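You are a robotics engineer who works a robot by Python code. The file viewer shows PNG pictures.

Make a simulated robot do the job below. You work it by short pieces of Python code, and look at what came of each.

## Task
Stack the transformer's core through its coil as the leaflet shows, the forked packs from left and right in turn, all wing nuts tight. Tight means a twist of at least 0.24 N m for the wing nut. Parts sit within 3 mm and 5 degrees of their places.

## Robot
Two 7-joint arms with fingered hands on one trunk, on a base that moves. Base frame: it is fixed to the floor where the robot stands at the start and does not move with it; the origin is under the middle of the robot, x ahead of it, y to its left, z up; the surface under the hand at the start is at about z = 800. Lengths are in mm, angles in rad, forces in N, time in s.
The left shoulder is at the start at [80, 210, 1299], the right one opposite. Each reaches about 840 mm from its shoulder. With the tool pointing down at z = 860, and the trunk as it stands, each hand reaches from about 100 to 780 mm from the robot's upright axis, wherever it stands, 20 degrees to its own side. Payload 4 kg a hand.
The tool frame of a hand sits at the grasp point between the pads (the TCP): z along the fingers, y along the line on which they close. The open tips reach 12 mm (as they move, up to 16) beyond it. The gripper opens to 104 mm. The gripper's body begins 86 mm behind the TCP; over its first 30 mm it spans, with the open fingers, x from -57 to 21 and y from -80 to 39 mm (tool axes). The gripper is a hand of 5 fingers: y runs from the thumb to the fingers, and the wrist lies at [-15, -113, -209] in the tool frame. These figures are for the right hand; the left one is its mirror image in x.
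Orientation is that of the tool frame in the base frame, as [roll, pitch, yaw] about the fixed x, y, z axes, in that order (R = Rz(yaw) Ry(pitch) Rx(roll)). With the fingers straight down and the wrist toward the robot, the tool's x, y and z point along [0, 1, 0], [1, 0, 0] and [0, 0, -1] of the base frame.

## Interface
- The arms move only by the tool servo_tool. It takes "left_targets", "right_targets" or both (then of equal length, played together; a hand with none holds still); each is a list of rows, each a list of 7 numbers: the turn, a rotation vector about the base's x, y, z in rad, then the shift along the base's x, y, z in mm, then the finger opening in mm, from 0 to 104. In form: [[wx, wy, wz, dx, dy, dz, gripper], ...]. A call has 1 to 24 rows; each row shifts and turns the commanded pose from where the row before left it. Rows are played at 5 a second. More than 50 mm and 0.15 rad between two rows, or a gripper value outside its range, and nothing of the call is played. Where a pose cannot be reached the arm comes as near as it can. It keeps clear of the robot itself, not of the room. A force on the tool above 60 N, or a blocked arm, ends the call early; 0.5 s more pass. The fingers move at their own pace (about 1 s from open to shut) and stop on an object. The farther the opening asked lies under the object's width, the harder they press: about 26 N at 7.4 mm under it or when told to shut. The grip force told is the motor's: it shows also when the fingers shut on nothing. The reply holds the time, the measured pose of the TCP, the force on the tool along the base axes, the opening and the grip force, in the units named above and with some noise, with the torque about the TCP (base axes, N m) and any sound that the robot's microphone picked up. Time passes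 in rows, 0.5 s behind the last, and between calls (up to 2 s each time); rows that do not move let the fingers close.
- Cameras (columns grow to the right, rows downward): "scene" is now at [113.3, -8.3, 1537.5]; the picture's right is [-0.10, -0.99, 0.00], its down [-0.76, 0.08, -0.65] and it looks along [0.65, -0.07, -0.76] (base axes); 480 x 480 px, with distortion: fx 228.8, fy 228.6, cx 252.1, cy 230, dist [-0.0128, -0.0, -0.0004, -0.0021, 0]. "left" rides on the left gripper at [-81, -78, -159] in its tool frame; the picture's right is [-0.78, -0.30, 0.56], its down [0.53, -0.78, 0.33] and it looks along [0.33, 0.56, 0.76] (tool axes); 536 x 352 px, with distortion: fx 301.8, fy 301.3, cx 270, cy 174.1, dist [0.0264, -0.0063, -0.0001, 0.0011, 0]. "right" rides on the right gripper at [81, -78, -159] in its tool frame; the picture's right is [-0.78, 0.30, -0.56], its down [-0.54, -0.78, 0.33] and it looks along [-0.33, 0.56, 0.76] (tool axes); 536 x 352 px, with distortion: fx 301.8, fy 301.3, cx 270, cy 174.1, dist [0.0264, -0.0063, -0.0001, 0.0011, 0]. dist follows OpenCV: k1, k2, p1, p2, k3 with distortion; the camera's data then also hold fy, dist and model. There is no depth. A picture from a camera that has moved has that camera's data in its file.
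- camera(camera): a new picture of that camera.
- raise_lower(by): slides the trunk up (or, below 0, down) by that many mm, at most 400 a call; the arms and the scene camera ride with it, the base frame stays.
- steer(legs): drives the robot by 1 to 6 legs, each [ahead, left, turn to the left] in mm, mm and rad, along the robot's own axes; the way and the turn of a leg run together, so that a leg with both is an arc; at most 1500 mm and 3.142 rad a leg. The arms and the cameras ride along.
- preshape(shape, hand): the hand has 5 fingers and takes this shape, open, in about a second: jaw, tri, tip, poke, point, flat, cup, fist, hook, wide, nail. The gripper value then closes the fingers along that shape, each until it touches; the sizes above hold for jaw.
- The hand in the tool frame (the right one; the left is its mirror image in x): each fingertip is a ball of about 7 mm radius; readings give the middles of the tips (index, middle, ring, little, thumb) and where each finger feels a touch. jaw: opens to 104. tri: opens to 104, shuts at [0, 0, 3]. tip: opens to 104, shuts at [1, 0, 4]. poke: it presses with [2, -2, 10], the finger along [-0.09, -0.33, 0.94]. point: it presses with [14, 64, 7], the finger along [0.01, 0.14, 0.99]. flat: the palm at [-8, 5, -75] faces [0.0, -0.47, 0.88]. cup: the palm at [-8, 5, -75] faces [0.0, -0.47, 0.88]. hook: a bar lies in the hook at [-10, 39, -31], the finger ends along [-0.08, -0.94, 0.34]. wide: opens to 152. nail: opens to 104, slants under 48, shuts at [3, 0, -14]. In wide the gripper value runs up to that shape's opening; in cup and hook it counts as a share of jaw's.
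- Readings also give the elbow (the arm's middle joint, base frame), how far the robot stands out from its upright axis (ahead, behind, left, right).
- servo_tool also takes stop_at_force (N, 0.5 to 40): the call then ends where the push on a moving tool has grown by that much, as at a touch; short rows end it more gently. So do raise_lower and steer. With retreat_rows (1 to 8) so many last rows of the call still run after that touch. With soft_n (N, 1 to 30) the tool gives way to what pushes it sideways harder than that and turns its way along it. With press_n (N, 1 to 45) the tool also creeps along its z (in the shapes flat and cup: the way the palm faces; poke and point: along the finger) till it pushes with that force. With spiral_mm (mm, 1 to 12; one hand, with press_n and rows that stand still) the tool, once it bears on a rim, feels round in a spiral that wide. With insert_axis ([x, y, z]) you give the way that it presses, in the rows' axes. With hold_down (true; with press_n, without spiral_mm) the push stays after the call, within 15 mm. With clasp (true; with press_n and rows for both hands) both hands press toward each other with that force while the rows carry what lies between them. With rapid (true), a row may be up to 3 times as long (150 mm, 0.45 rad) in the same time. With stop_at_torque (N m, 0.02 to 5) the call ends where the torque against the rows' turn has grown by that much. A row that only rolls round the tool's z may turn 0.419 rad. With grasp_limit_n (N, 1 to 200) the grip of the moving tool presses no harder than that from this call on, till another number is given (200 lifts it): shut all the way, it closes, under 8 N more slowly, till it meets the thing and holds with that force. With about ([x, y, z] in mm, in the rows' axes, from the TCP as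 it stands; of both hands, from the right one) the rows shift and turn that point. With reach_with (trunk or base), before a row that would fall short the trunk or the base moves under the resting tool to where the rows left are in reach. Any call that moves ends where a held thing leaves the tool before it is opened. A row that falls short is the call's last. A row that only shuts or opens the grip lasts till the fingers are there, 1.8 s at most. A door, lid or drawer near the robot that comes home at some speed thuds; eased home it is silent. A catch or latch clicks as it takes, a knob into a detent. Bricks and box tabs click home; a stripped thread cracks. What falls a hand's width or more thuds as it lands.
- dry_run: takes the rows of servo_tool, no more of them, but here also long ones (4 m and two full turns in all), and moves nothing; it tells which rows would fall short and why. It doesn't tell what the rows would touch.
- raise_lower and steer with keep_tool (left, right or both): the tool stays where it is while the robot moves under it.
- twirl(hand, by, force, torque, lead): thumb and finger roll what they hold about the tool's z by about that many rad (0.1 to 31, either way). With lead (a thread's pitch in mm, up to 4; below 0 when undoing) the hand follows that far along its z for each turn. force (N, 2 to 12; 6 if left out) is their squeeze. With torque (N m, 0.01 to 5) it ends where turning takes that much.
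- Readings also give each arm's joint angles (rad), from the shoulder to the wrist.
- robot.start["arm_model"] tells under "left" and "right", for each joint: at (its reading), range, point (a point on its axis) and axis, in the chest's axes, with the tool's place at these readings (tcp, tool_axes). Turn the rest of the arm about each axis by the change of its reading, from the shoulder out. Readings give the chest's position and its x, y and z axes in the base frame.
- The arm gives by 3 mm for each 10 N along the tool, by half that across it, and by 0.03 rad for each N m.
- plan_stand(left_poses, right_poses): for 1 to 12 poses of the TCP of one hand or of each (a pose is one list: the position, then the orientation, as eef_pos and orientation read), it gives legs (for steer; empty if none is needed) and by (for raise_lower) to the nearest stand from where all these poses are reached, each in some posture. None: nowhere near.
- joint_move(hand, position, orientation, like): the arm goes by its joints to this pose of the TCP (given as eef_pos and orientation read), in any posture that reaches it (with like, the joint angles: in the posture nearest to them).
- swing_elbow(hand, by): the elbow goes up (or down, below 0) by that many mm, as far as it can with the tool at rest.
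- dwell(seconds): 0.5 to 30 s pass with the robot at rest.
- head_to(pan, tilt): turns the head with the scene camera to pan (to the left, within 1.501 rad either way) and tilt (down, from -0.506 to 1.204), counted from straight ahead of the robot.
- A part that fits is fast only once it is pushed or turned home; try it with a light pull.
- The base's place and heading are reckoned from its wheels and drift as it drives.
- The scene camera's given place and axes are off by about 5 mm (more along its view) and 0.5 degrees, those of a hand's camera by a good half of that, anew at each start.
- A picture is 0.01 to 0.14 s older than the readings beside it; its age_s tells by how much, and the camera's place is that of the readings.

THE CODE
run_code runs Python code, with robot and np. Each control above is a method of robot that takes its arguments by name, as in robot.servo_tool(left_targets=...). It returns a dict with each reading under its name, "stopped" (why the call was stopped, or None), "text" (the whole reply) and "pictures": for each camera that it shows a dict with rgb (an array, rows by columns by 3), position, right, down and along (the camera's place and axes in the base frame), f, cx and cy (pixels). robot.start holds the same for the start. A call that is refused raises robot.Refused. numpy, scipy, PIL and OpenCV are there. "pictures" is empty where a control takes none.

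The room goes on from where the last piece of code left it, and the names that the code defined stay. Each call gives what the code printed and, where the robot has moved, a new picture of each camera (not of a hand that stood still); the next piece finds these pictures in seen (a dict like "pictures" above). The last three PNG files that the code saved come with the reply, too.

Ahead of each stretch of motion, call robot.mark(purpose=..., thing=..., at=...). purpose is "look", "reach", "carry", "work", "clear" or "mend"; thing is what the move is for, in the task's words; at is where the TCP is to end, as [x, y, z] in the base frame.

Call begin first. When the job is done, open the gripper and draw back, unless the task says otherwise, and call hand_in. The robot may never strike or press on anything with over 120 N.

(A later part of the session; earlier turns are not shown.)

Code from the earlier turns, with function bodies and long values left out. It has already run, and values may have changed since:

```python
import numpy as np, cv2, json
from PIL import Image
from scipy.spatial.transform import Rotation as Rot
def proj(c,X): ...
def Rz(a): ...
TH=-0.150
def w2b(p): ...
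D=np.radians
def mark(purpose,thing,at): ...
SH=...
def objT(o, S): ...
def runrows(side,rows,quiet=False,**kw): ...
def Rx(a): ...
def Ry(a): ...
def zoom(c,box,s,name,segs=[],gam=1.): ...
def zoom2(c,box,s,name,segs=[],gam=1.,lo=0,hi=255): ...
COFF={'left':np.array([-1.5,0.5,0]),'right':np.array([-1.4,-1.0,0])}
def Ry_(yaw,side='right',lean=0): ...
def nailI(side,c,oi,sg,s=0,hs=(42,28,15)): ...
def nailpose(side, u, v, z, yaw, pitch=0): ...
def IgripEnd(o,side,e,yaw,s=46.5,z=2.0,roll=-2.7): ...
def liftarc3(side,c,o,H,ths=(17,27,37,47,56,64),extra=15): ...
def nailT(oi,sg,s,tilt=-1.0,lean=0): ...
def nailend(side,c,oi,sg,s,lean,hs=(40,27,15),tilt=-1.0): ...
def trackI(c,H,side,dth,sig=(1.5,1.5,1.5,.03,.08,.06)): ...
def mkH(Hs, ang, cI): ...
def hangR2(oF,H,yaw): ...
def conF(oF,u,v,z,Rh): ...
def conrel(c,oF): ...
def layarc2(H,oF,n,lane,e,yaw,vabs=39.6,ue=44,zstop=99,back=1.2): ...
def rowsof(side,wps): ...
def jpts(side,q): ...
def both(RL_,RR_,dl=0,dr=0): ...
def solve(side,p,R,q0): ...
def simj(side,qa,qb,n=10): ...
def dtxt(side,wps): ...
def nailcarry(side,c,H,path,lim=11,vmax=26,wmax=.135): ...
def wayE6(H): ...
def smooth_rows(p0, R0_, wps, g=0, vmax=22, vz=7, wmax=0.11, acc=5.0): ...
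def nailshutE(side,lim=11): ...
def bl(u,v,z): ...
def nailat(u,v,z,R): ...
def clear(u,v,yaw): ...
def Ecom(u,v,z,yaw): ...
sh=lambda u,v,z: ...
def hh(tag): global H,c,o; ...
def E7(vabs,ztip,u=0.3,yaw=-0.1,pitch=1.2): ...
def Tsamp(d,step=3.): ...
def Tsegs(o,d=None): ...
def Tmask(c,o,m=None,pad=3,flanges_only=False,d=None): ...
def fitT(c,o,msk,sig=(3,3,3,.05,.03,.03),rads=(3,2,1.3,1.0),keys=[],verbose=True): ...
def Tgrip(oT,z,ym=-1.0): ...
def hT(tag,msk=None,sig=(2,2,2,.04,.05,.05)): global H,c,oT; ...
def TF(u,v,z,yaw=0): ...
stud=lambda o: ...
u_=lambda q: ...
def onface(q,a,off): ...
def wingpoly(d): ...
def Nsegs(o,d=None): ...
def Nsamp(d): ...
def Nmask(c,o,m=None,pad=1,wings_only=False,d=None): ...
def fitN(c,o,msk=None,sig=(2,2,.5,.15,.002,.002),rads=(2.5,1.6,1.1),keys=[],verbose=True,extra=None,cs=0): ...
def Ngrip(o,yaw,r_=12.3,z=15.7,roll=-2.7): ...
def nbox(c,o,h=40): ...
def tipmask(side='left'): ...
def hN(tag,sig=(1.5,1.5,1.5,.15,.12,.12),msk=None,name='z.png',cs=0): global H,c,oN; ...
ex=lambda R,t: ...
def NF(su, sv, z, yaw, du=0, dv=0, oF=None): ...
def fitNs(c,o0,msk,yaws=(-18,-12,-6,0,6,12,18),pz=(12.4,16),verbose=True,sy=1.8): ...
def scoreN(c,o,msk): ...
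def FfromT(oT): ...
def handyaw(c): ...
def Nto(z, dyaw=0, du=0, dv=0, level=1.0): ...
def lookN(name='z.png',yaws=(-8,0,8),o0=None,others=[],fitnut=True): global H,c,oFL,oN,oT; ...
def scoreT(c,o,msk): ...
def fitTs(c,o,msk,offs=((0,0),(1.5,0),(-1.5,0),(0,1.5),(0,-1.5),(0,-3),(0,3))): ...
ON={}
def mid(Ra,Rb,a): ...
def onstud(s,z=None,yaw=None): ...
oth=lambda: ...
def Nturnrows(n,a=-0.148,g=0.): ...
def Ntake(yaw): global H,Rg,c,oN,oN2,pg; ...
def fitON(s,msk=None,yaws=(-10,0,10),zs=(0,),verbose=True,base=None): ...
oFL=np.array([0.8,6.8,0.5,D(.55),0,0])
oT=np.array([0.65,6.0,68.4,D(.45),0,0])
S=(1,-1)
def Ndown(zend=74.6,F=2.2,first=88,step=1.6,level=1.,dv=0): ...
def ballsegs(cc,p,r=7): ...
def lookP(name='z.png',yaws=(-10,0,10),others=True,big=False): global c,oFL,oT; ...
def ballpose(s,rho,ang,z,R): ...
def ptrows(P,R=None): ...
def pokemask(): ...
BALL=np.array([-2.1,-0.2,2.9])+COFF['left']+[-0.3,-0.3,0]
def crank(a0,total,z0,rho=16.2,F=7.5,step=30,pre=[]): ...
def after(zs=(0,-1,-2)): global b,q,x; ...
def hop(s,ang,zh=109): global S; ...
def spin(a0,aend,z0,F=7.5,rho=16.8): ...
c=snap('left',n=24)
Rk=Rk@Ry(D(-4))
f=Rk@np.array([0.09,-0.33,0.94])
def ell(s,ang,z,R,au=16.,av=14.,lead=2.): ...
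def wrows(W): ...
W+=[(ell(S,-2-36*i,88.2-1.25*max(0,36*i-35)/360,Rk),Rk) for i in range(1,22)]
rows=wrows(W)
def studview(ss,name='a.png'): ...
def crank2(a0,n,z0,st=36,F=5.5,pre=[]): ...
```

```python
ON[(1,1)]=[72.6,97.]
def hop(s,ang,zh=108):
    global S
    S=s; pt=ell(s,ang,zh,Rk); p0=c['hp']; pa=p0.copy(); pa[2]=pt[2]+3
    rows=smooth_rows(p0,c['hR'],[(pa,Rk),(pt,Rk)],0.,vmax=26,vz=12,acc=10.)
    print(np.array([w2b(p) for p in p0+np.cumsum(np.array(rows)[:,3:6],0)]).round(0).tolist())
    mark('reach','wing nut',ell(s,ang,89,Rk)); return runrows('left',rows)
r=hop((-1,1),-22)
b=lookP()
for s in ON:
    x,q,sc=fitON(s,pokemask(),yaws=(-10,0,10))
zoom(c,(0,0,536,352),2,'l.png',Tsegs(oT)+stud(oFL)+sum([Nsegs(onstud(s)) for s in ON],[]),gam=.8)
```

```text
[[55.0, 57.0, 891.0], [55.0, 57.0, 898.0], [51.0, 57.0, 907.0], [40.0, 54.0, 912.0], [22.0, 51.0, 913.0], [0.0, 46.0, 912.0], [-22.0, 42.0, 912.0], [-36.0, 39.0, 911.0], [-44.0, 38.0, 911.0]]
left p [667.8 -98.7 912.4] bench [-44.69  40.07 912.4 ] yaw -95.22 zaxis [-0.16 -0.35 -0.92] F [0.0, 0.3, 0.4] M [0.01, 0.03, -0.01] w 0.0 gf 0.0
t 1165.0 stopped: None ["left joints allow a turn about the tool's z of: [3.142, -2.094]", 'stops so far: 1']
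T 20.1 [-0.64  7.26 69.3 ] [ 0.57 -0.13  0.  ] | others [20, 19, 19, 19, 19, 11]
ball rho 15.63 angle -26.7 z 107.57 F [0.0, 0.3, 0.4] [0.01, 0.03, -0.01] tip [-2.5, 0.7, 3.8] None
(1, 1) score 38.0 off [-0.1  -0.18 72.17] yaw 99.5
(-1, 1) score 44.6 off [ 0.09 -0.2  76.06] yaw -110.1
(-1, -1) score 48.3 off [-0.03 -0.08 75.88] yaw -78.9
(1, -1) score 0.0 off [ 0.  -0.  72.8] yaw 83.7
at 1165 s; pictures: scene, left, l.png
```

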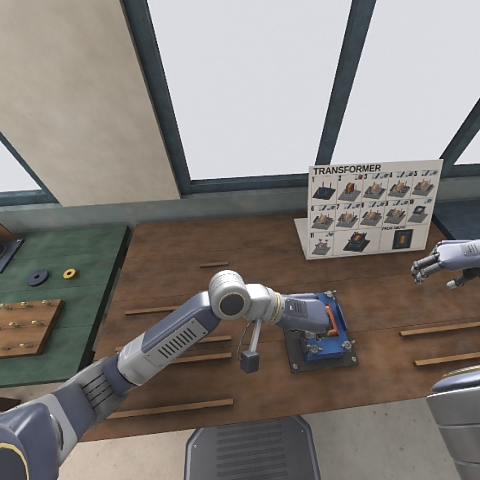

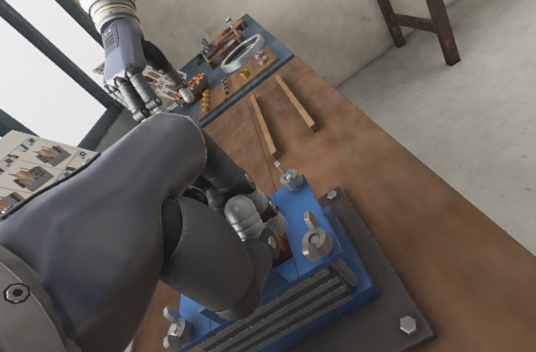

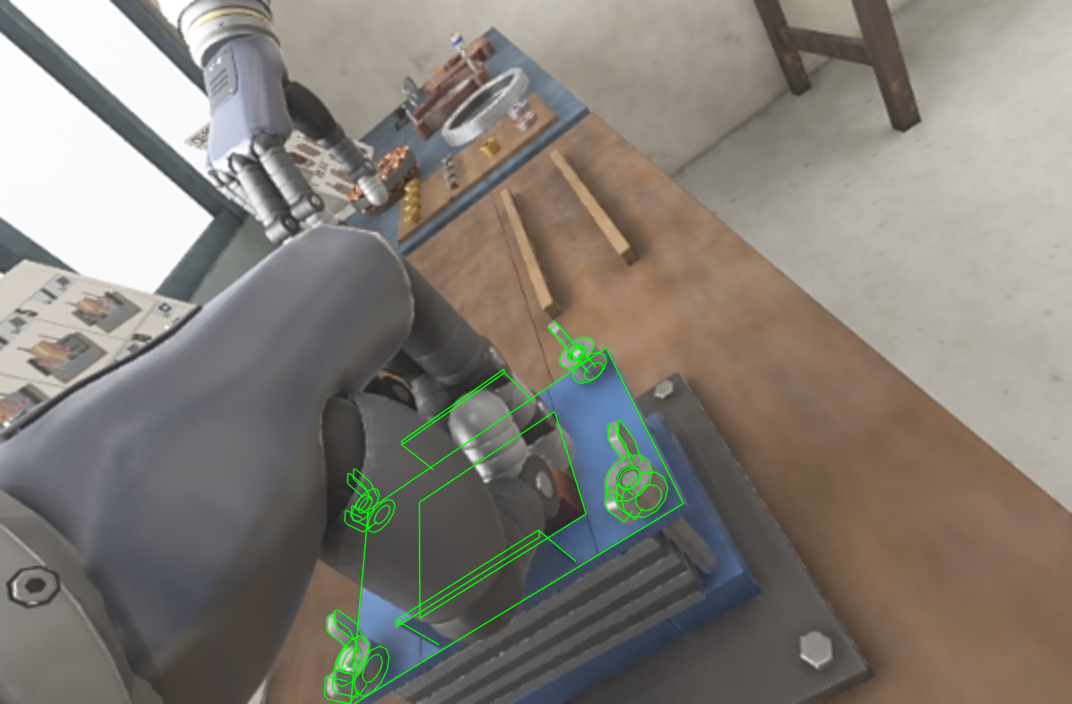

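```python
ON[(1,1)]=[72.3,99.5]
def rundown(a0,n1,n2):
    global r
    pre=[(ell(S,a0,98,Rk,au=16.5,av=16),Rk),(ell(S,a0-8,89.3,Rk,au=16.3,av=15),Rk)]
    r=crank2(a0-8,n1,76.1,F=7.5,pre=pre)
    b=lookP(); a1=np.degrees(np.arctan2(b[1],b[0])); ex=a0-8-36*n1; print('expected',(ex+180)%360-180)
    if r['stopped']: return
    r=crank2(ex,n2,76.1-1.25*36*n1/360,F=5.5)
rundown(-24,19,10)
ON[S]=[72.5,10.]
after(zs=(0,.8)); print(r['stopped'])
```

```text
left p [669.8 -95.1 893.4] bench [-43.25  43.93 893.4 ] yaw -95.08 zaxis [-0.15 -0.34 -0.93] F [1.0, 2.1, 0.8] M [0.0, -0.01, 0.01] w 0.0 gf 0.1
t 1173.4 stopped: None ['left_touch: [[-6.0, 6.8, 2.4], -, -, -, -]', "left joints allow a turn about the tool's z of: [3.142, -2.094]", 'stops so far: 1']
T 15.0 [-0.65 11.18 68.83] [ 0.45 -0.05 -0.13] | others [15, 15, 15, 15, 15, 14]
ball rho 17.67 angle -23.9 z 88.34 F [1.0, 2.1, 0.8] [0.0, -0.01, 0.01] tip [-2.1, -1.4, 2.7] [[-6.0, 6.8, 2.4], None, None, None, None]
expected 4
left p [671.8 -87.5 888.6] bench [-42.41  51.74 888.6 ] yaw -95.0 zaxis [-0.15 -0.35 -0.92] F [0.1, 3.2, 0.3] M [-0.03, 0.03, -0.02] w 0.0 gf 0.0
t 1177.4 stopped: None ['left_touch: [[-6.3, 7.8, 4.2], -, -, -, -]', "left joints allow a turn about the tool's z of: [3.142, -1.047]", 'stops so far: 1']
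T 11.2 [ 1.36 12.13 68.26] [-0.2   0.19 -0.13] | others [10, 10, 9, 9, 9, 8]
ball rho 16.28 angle -3.9 z 86.83 F [0.1, 3.2, 0.3] [-0.03, 0.03, -0.02] tip [-1.9, -0.1, 2.9] [[-6.3, 7.8, 4.2], None, None, None, None]
(-1, 1) score 12.2 off [-0.39 -0.15 74.2 ] yaw -2.5
None
at 1177 s; pictures: scene, left, z.png
```

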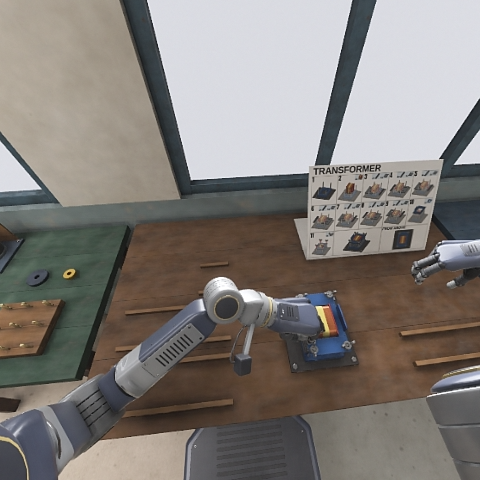

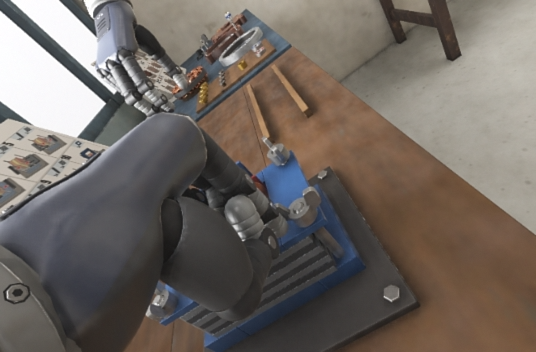

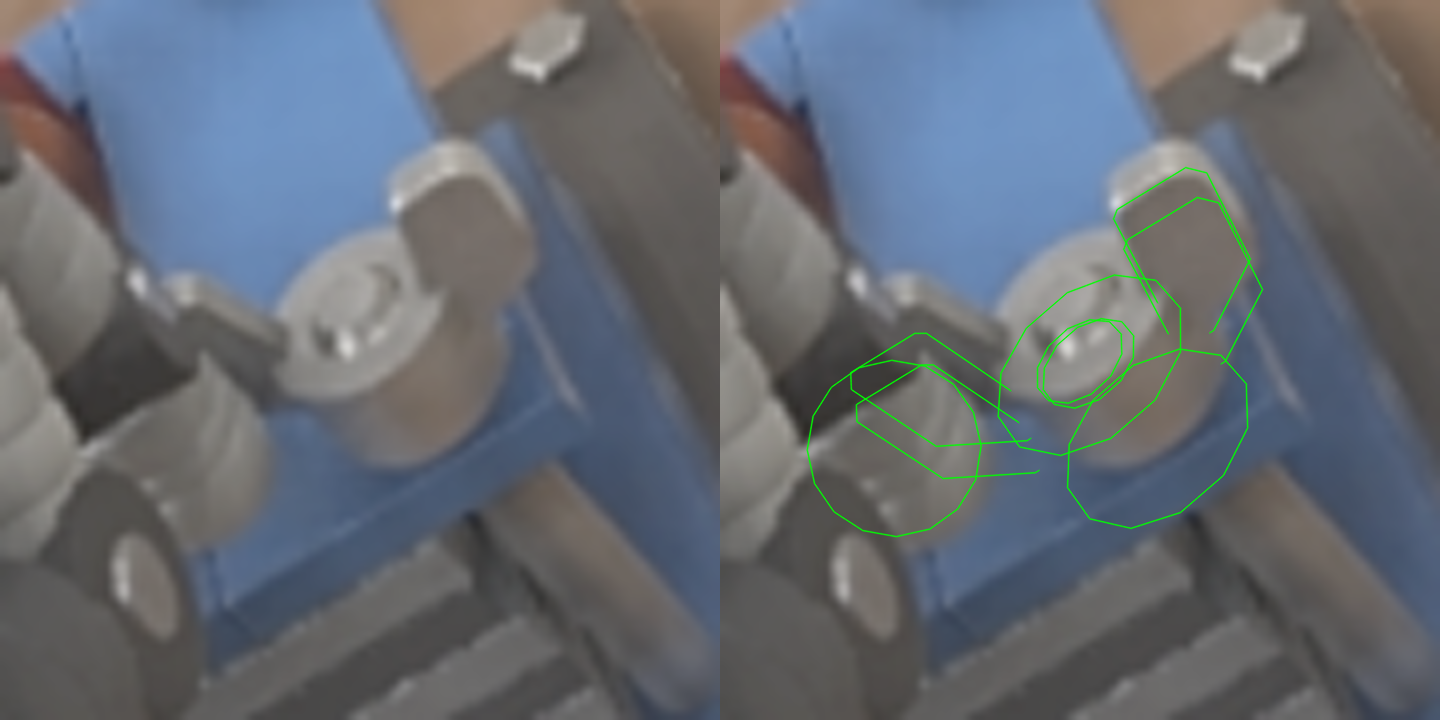

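```python
oTn=np.array([-0.2,6.3,68.7,D(.52),0,0])
def fitTs(c,o,msk,offs=((0,0),(1.2,0),(-1.2,0),(0,1.2),(0,-1.2))):
    out=[]
    for du,dv in offs:
        o_=oTn.copy(); o_[:2]+=[du,dv]
        try:
            x=fitT(c,o_,msk,sig=(1.3,1.3,1.,.004,.004,.004),verbose=False,rads=(2.5,1.8,1.3,1.0)); d=np.linalg.norm(x[:3]-oTn[:3]); out.append((scoreT(c,x,msk)*np.exp(-(d/3.5)**4),x))
        except Exception as e: pass
    out.sort(key=lambda a:-a[0]); print('T',round(out[0][0],1),out[0][1][:3].round(2),np.degrees(out[0][1][3:]).round(2),'| others',[round(a[0]) for a in out[1:]]); return out[0][1]
oT=oTn.copy(); oFL=FfromT(oT); ON[S]=[72.5,-10.]
after(zs=(0,.8,1.6)); 
for s in [(1,1),(-1,-1)]: fitON(s,pokemask())
zoom(c,(130,100,430,352),4,'l.png',Tsegs(oT)+stud(oFL)+sum([Nsegs(onstud(s)) for s in ON],[]),gam=.8)
```

```text
T 10.4 [-0.37  6.9  69.24] [ 0.51 -0.15  0.02] | others [9, 9, 8, 8]
ball rho 19.0 angle 13.9 z 85.97 F [0.1, 3.2, 0.3] [-0.03, 0.03, -0.02] tip [-1.9, -0.1, 2.9] [[-6.3, 7.8, 4.2], None, None, None, None]
(-1, 1) score 37.4 off [ 0.98  0.24 73.89] yaw -13.5
(1, 1) score 10.7 off [ 0.12  0.04 72.78] yaw 77.2
(-1, -1) score 37.4 off [ 1.21  0.05 75.85] yaw -78.9
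at 1177 s; pictures: z.png, l.png
```

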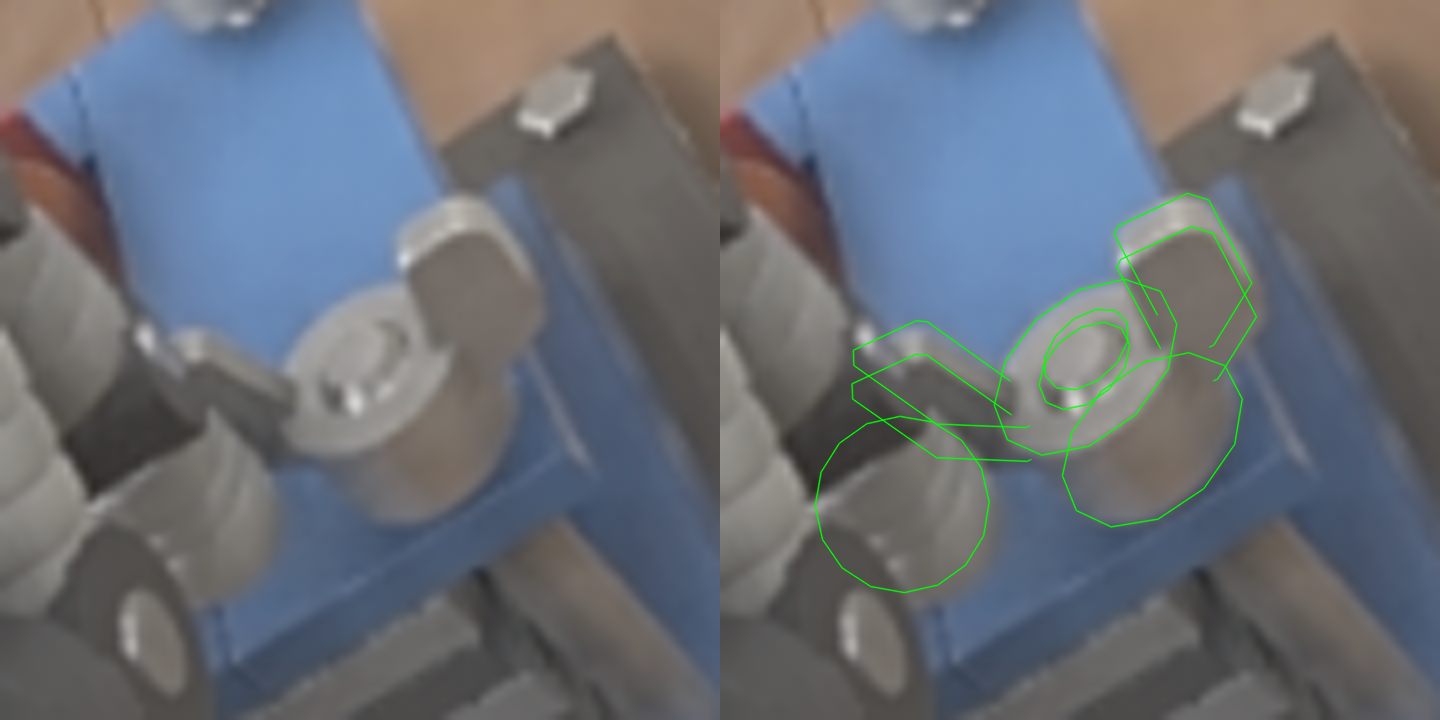

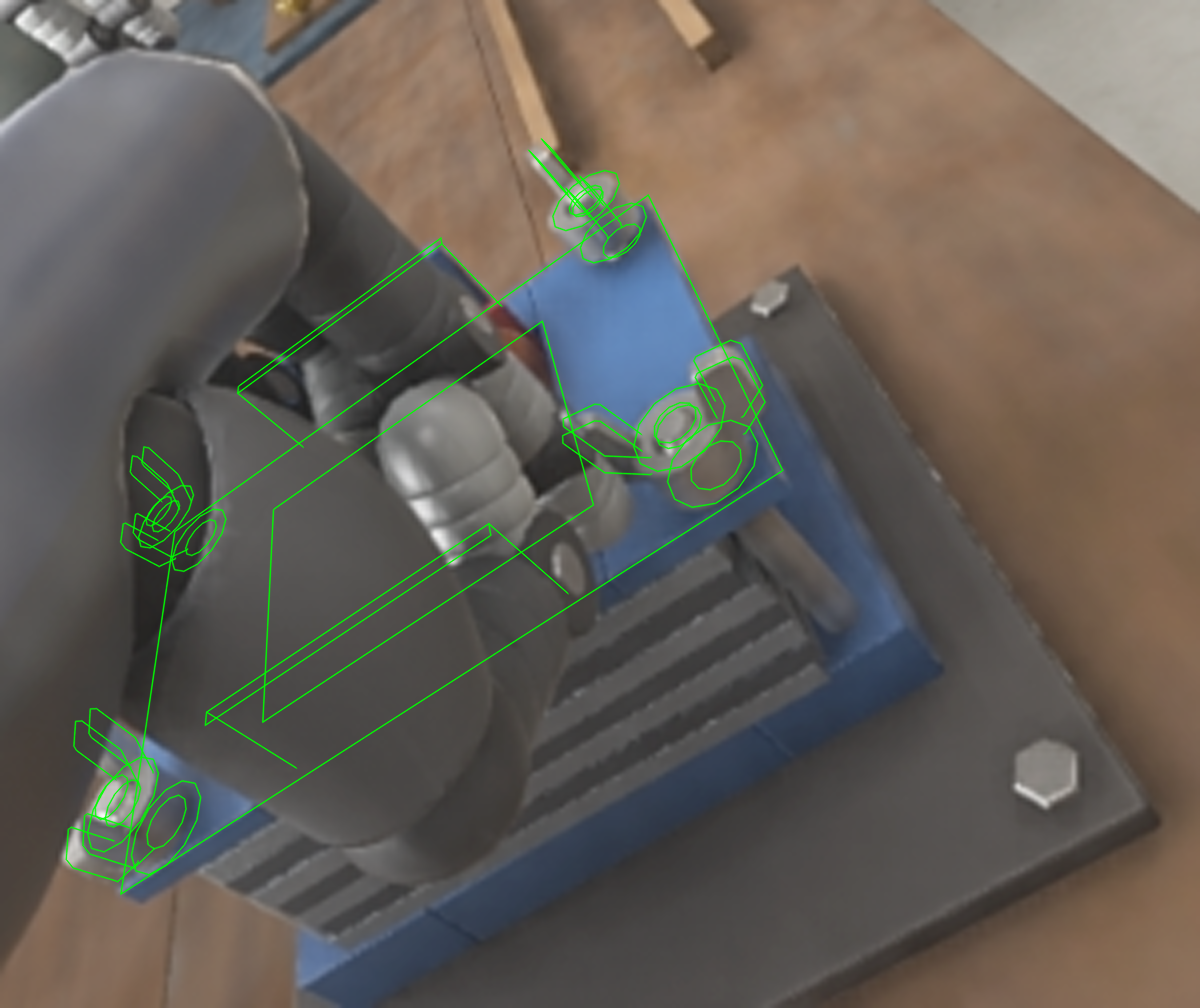

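```python
def recentre(ss):
    # shift the frame's pose by the nuts' own lateral offsets
    global oFL
    for it in range(2):
        E=[]
        for s in ss:
            x,q,sc=fitON(s,pokemask(),yaws=(-5,0,5),verbose=False)
            if sc>25: E.append(q[:2]-[s[0]*62.15,s[1]*38])
        if E: oFL=oFL.copy(); oFL[:2]+=np.mean(E,0); print('shift',np.mean(E,0).round(2),len(E))
    RF,tF=objT(oFL,SH); b=RF.T@(c['hp']+c['hR']@BALL-tF)-[S[0]*62.15,S[1]*38,0]; print('ball',np.hypot(*b[:2]).round(1),np.degrees(np.arctan2(b[1],b[0])).round(0),b[2].round(1)); return b
b=recentre([S,(-1,-1)])
BALL=np.array([-2.3,0.1,3.0])+COFF['left']+[-0.4,-0.4,0]
r=crank2(10,11,73.7,F=5.5)
ON[S]=[72.5,10.]
after(zs=(0,.8)); print(r['stopped'])
```

```text
shift [1.1  0.13] 2
shift [ 0.08 -0.07] 2
ball 17.8 15.0 86.0
left p [645.9 -76.7 891.1] bench [-69.63  58.55 891.1 ] yaw -95.39 zaxis [-0.16 -0.35 -0.92] F [-1.3, -0.3, 0.7] M [0.0, 0.02, 0.0] w 0.0 gf 0.1
t 1181.1 stopped: stopped in row 8 (left hand): the force on the tool changed by as much as was asked; the commanded pose now lies on the row's line, as far along as the tool got ["left joints allow a turn about the tool's z of: [3.316, -2.618]", 'stops so far: 1', "stopped in row 8 (left hand): the force on the tool changed by as much as was asked; the commanded pose now lies on the row's line, as far along as the tool got"]
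T 13.0 [-0.25  5.61 68.84] [ 0.48  0.03 -0.03] | others [13, 13, 13, 13]
ball rho 15.98 angle 132.0 z 87.14 F [-1.3, -0.3, 0.7] [0.0, 0.02, 0.0] tip [-2.4, -2.9, 1.7] None
(-1, 1) score 0.0 off [-0.   0.  72.5] yaw -80.0
stopped in row 8 (left hand): the force on the tool changed by as much as was asked; the commanded pose now lies on the row's line, as far along as the tool got
at 1181 s; pictures: scene, left, z.png
```

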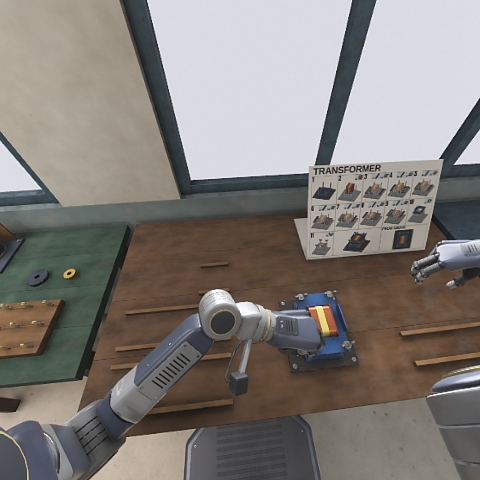

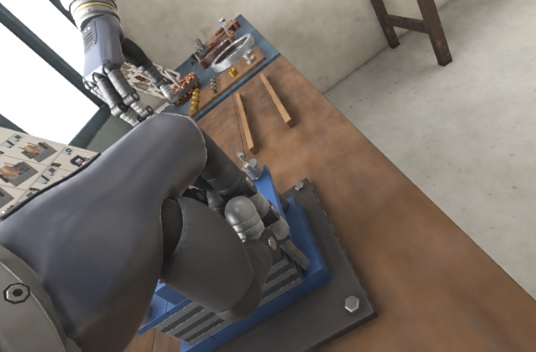

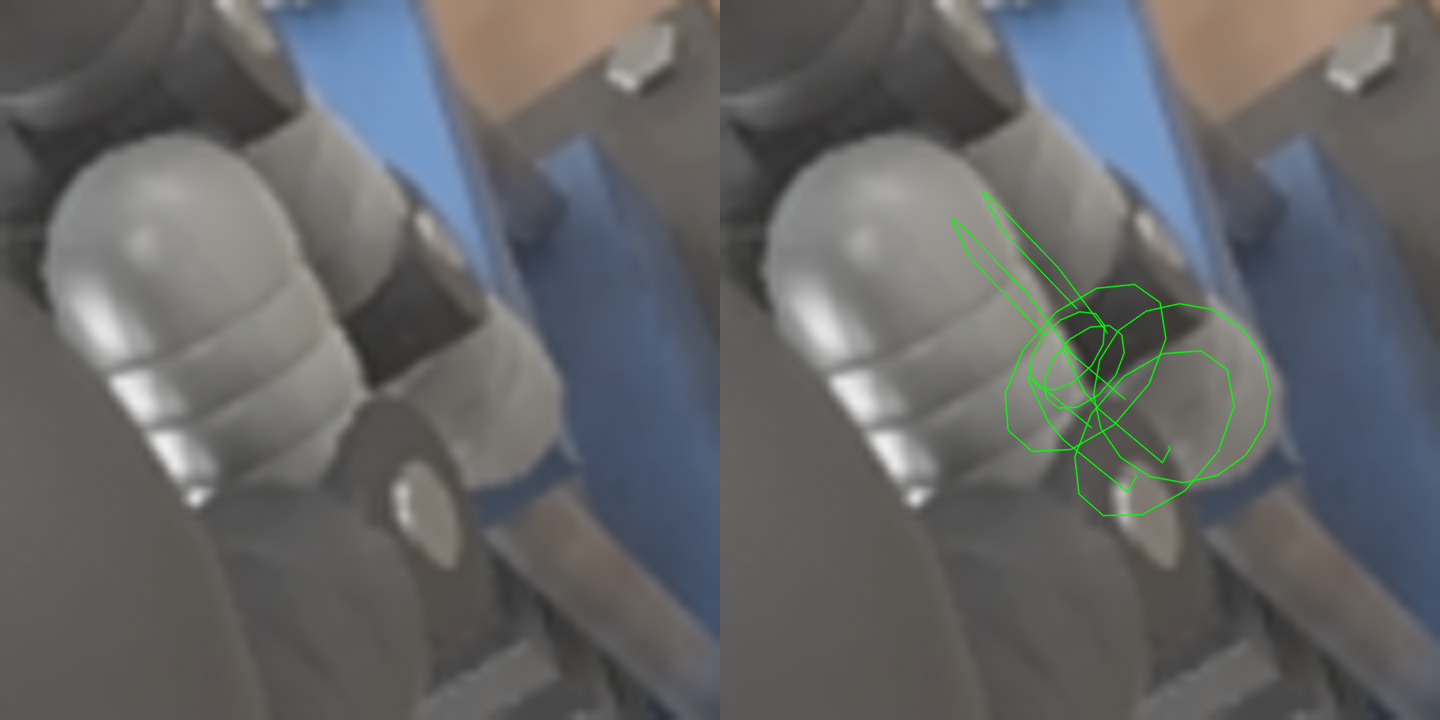

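```python
oFL[:2]=[0.6,6.9]
r=crank2(132,5,72.9,st=26,F=6)
after(zs=(0,.8)); print(r['stopped'])
```

```text
left p [671.7 -90.2 888.7] bench [-42.1   49.06 888.7 ] yaw -94.96 zaxis [-0.15 -0.34 -0.93] F [0.3, 1.6, -0.2] M [-0.02, 0.01, -0.01] w 0.0 gf 0.0
t 1183.0 stopped: None ['left_touch: [[-6.1, 6.6, 3.2], -, -, -, -]', "left joints allow a turn about the tool's z of: [3.142, -1.222]", 'stops so far: 1']
T 12.5 [-0.13  7.12 69.07] [ 0.58 -0.15  0.02] | others [12, 12, 12, 12]
ball rho 17.05 angle 3.3 z 85.23 F [0.3, 1.6, -0.2] [-0.02, 0.01, -0.01] tip [-2.5, -1.4, 2.0] [[-6.1, 6.6, 3.2], None, None, None, None]
(-1, 1) score 36.8 off [-0.06 -0.11 72.1 ] yaw -24.0
None
at 1183 s; pictures: scene, left, z.png
```

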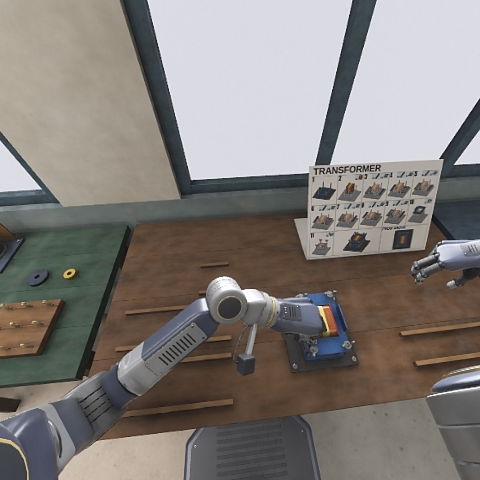

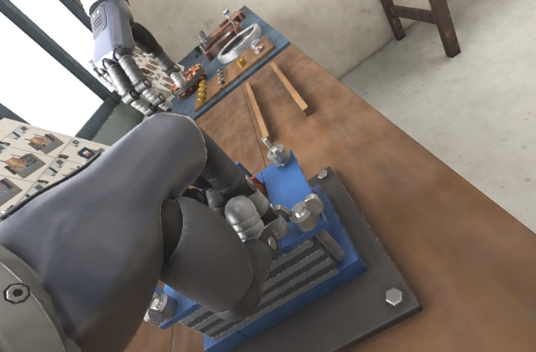

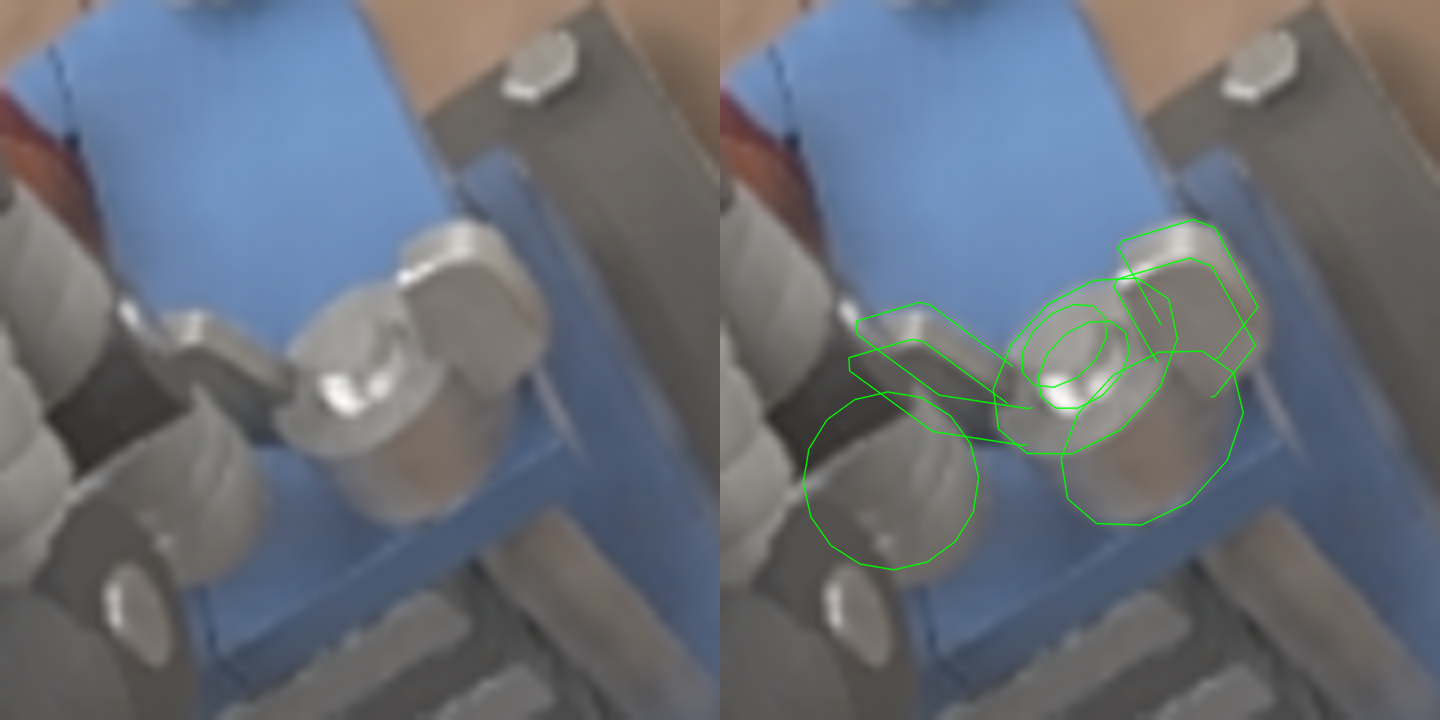

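```python
r=crank2(3,8,72.6,st=35,F=7.5)
after(zs=(0,-.8)); print(r['stopped'])
```

```text
left p [647.3 -77.4 889. ] bench [-68.14  58.07 889.  ] yaw -94.91 zaxis [-0.16 -0.36 -0.92] F [-0.5, 1.9, 0.2] M [0.02, 0.01, 0.04] w 0.0 gf 0.1
t 1186.6 stopped: stopped in row 8 (left hand): the force on the tool changed by as much as was asked; the commanded pose now lies on the row's line, as far along as the tool got ['left_touch: [[2.7, 3.2, 6.7], -, -, -, -]', "left joints allow a turn about the tool's z of: [3.316, -2.618]", 'stops so far: 1', "stopped in row 8 (left hand): the force on the tool changed by as much as was asked; the commanded pose now lies on the row's line, as far along as the tool got"]
T 13.8 [-1.7   7.22 67.77] [ 0.5  -0.01  0.  ] | others [14, 14, 12, 2]
ball rho 14.1 angle 129.1 z 85.46 F [-0.5, 1.9, 0.2] [0.02, 0.01, 0.04] tip [-1.6, 0.3, 2.8] [[2.7, 3.2, 6.7], None, None, None, None]
(-1, 1) score 2.1 off [-0.54 -0.05 70.2 ] yaw 5.6
stopped in row 8 (left hand): the force on the tool changed by as much as was asked; the commanded pose now lies on the row's line, as far along as the tool got
at 1187 s; pictures: scene, left, z.png
```

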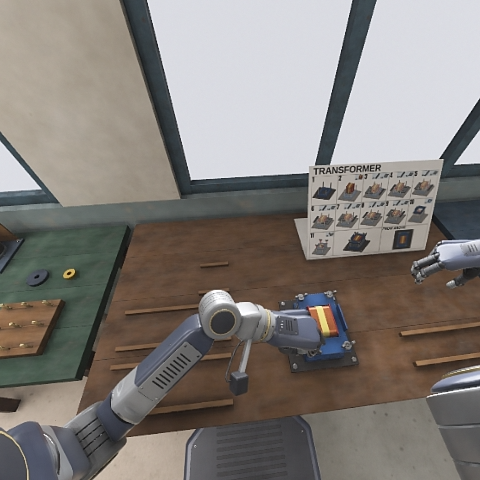

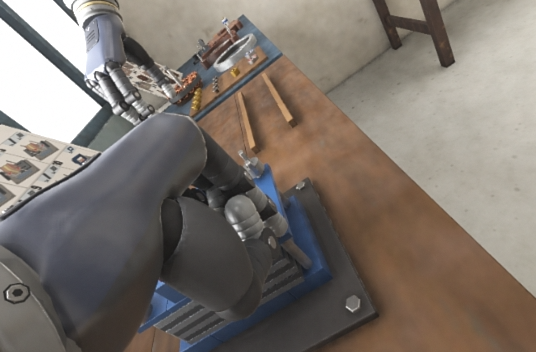

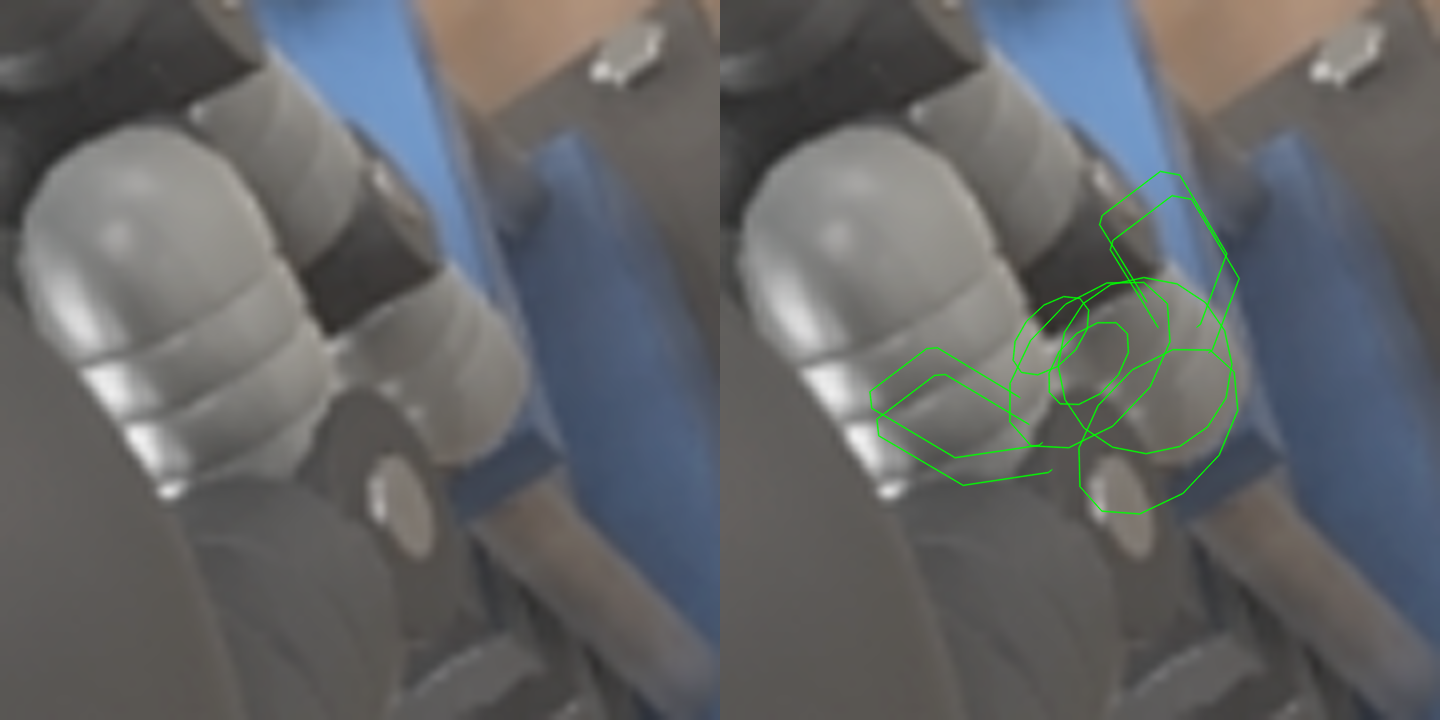

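```python
def ell(s,ang,z,R,au=16.3,av=14.5,lead=2.,avp=17.):
    RF,tF=objT(oFL,SH); t_=D(ang); sn=np.sin(t_); cs_=np.cos(t_)
    return RF@np.array([s[0]*62.15+au*cs_,s[1]*38+(avp if sn>0 else av)*sn-(lead if cs_>0 else 2*lead)*cs_,z])+tF-R@BALL
ON[S]=[71.5,100.]
r=crank2(129,4,71.9,st=32,F=8)
after(zs=(0,.8,-.8)); print(r['stopped'])
```

```text
left p [669.2 -86.6 887.8] bench [-45.11  52.24 887.8 ] yaw -95.28 zaxis [-0.15 -0.34 -0.93] F [0.7, 10.2, 0.7] M [-0.09, 0.0, -0.05] w 0.0 gf 0.2
t 1189.0 stopped: stopped in row 4 (left hand): the force on the tool changed by as much as was asked; the commanded pose now lies on the row's line, as far along as the tool got ['left_touch: [[-2.9, 7.3, -3.9], -, -, -, -]', "left joints allow a turn about the tool's z of: [3.142, -1.222]", 'stops so far: 1', "stopped in row 4 (left hand): the force on the tool changed by as much as was asked; the commanded pose now lies on the row's line, as far along as the tool got"]
T 11.5 [-1.45  7.14 68.64] [ 0.57 -0.09  0.09] | others [11, 11, 10, 4]
ball rho 15.32 angle 17.3 z 85.1 F [0.7, 10.2, 0.7] [-0.09, 0.0, -0.05] tip [-3.3, -4.3, 0.1] [[-2.9, 7.3, -3.9], None, None, None, None]
(-1, 1) score 34.1 off [ 0.38 -0.05 71.5 ] yaw -3.4
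stopped in row 4 (left hand): the force on the tool changed by as much as was asked; the commanded pose now lies on the row's line, as far along as the tool got
at 1189 s; pictures: scene, left, z.png
```

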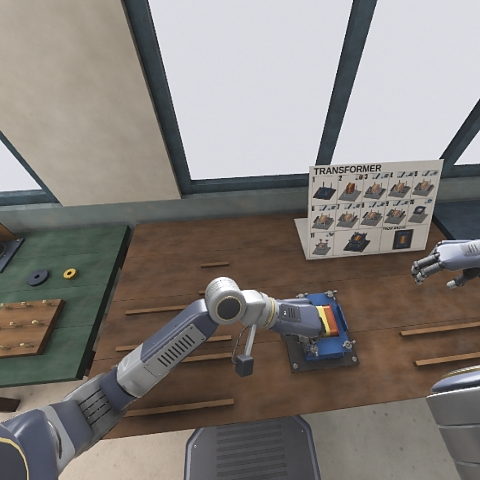

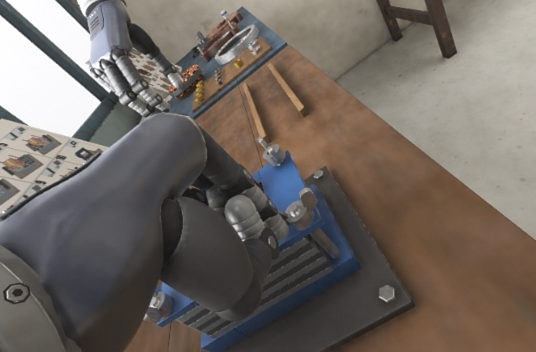

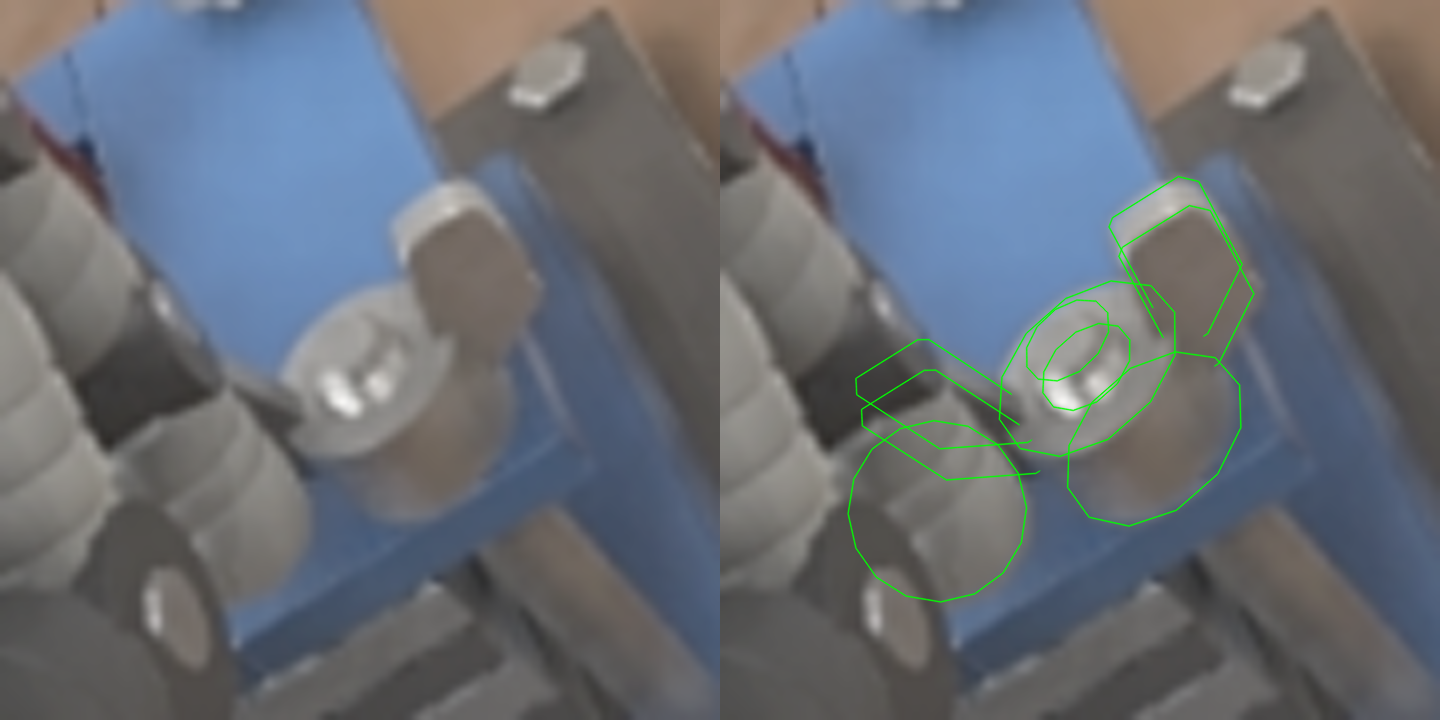

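```python
ON[(-1,1)]=[71.5,-3.4]
def hop(s,ang,zh=108,back=None,R=None):
    global S
    R=Rk if R is None else R
    S=s; pt=ell(s,ang,zh,R); p0=c['hp']; wps=[]
    pa=p0.copy()
    if back is not None: pa=p0+Rz(TH)@np.array(back,float); wps.append((pa.copy(),c['hR']))
    pa[2]=pt[2]+3; wps+=[(pa,c['hR']),(pt,R)]
    rows=smooth_rows(p0,c['hR'],wps,0.,vmax=26,vz=12,acc=10.,wmax=.13)
    if back is not None:
        rows=[[0,0,0,*map(float,Rz(TH)@np.array(back,float)),0.]]+smooth_rows(wps[0][0],c['hR'],wps[1:],0.,vmax=26,vz=12,acc=10.,wmax=.13)
    print(np.array([w2b(p) for p in p0+np.cumsum(np.array(rows)[:,3:6],0)]).round(0).tolist())
    mark('reach','wing nut',ell(s,ang,89,R)); return runrows('left',rows)
oFL[:2]=[0.3,7.0]
r=hop((-1,-1),10,back=(0,7,0))
b=lookP(); b=recentre([S,(-1,1)])
for s in [S,(-1,1)]:
    x,q,sc=fitON(s,pokemask(),yaws=(-10,0,10))
zoom(c,(130,100,430,352),4,'l.png',Tsegs(oT)+stud(oFL)+sum([Nsegs(onstud(s)) for s in ON],[]),gam=.8)
```

```text
[[-45.0, 58.0, 888.0], [-45.0, 58.0, 892.0], [-45.0, 58.0, 899.0], [-45.0, 53.0, 908.0], [-44.0, 39.0, 912.0], [-43.0, 18.0, 913.0], [-42.0, -6.0, 912.0], [-41.0, -22.0, 912.0], [-41.0, -30.0, 911.0]]
left p [ 662.3 -169.8  912.9] bench [-39.5  -31.05 912.9 ] yaw -94.74 zaxis [-0.16 -0.35 -0.92] F [0.3, -0.5, -0.1] M [0.01, 0.02, 0.01] w 0.0 gf 0.1
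t 1191.3 stopped: None ["left joints allow a turn about the tool's z of: [2.793, -2.269]", 'stops so far: 1']
T 14.0 [-0.18  6.42 69.42] [ 0.53 -0.02 -0.02] | others [14, 14, 14, 13]
ball rho 18.12 angle -4.9 z 107.39 F [0.3, -0.5, -0.1] [0.01, 0.02, 0.01] tip [-2.3, 0.7, 2.2] None
shift [0.58 0.03] 1
shift [ 0.04 -0.08] 1
ball 17.5 -5.0 107.4
(-1, -1) score 46.8 off [ 0.02 -0.07 75.27] yaw -78.5
(-1, 1) score 24.2 off [-0.    0.27 70.78] yaw -4.3
at 1191 s; pictures: scene, left, l.png
```

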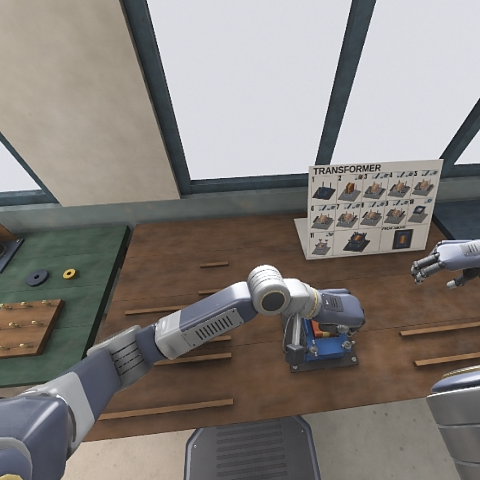

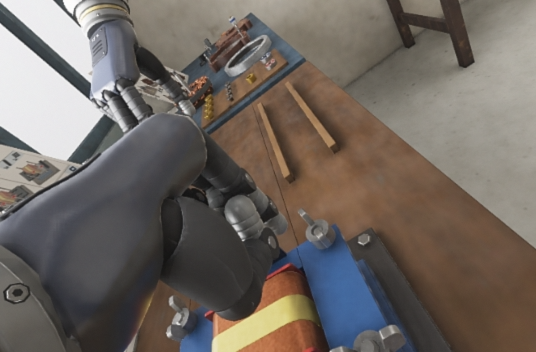

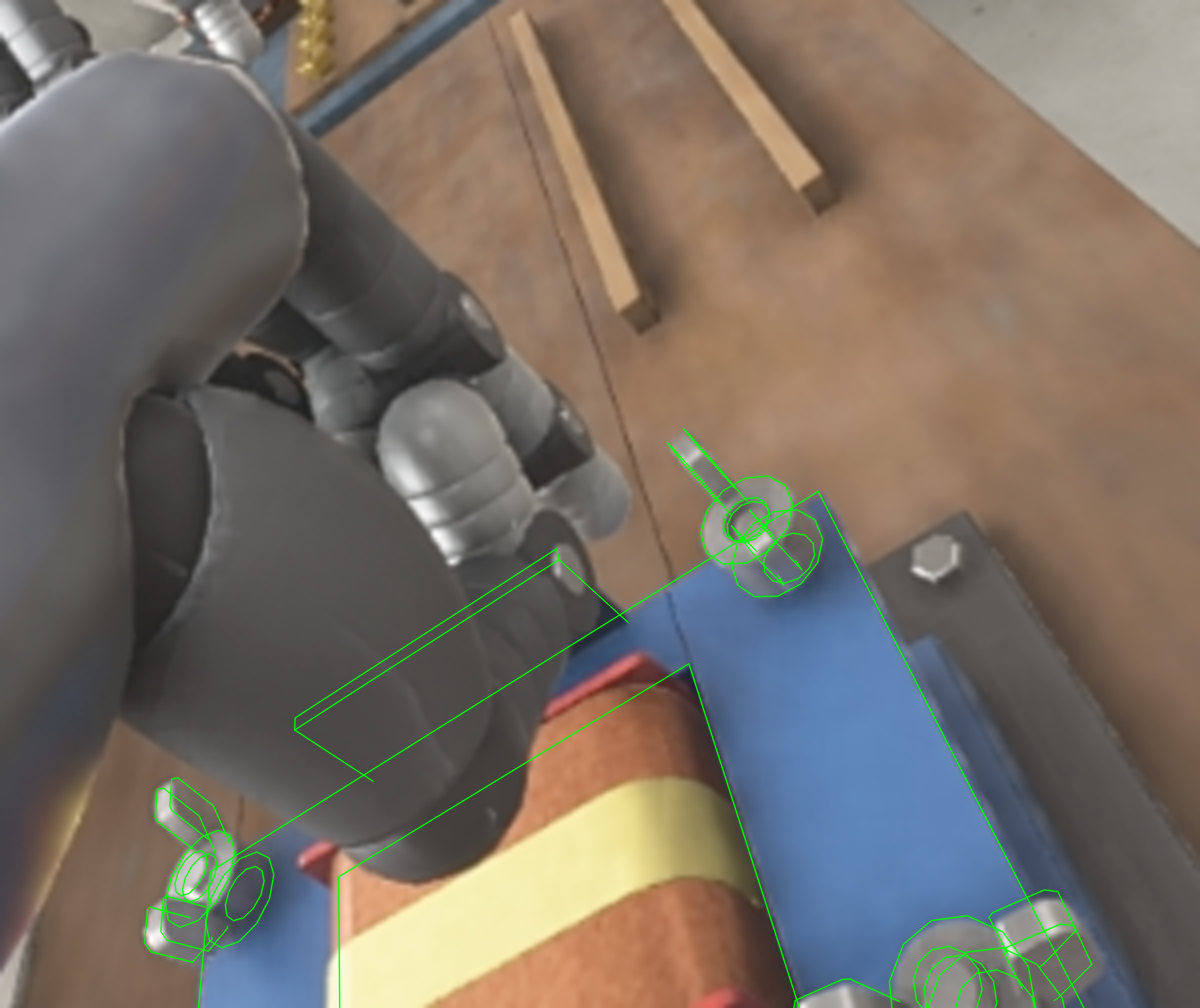

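```python
a0=5; pre=[(ell(S,a0,98,Rk,au=16.6),Rk),(ell(S,a0-8,88.8,Rk),Rk)]
r=crank2(a0-8,20,75.5,F=9,pre=pre)
ON[S]=[73.,-30.]
b=lookP(); x,q,_=fitON(S,pokemask(),yaws=range(-90,90,12),zs=(0,1.2)); ON[S]=[q[2],q[3]]; b=recentre([S]); x,q,_=fitON(S,pokemask())
zoom2(c,nbox(c,x,45),8,'z.png',Nsegs(x)+stud(oFL),gam=.7); print(r['stopped'])
```

```text
left p [ 659.6 -171.7  889.4] bench [-41.89 -33.33 889.4 ] yaw -94.97 zaxis [-0.16 -0.35 -0.92] F [1.1, 2.4, 0.8] M [0.02, -0.02, -0.04] w 0.0 gf 0.0
t 1200.6 stopped: None ['left_touch: [[-7.4, 8.4, 0.4], -, -, -, -]', "left joints allow a turn about the tool's z of: [2.793, -2.443]", 'stops so far: 1']
T 15.9 [-2.03  7.25 69.4 ] [ 0.55 -0.03 -0.12] | others [14, 14, 13, 12]
ball rho 18.44 angle -11.9 z 85.94 F [1.1, 2.4, 0.8] [0.02, -0.02, -0.04] tip [-2.0, 2.4, 3.8] [[-7.4, 8.4, 0.4], None, None, None, None]
(-1, -1) score 26.8 off [ 1.18  0.15 74.26] yaw -48.5
shift [1.21 0.28] 1
shift [ 0.37 -0.11] 1
ball 16.9 -14.0 85.9
(-1, -1) score 27.6 off [ 0.11 -0.19 74.06] yaw -46.6
None
at 1201 s; pictures: scene, left, z.png
```

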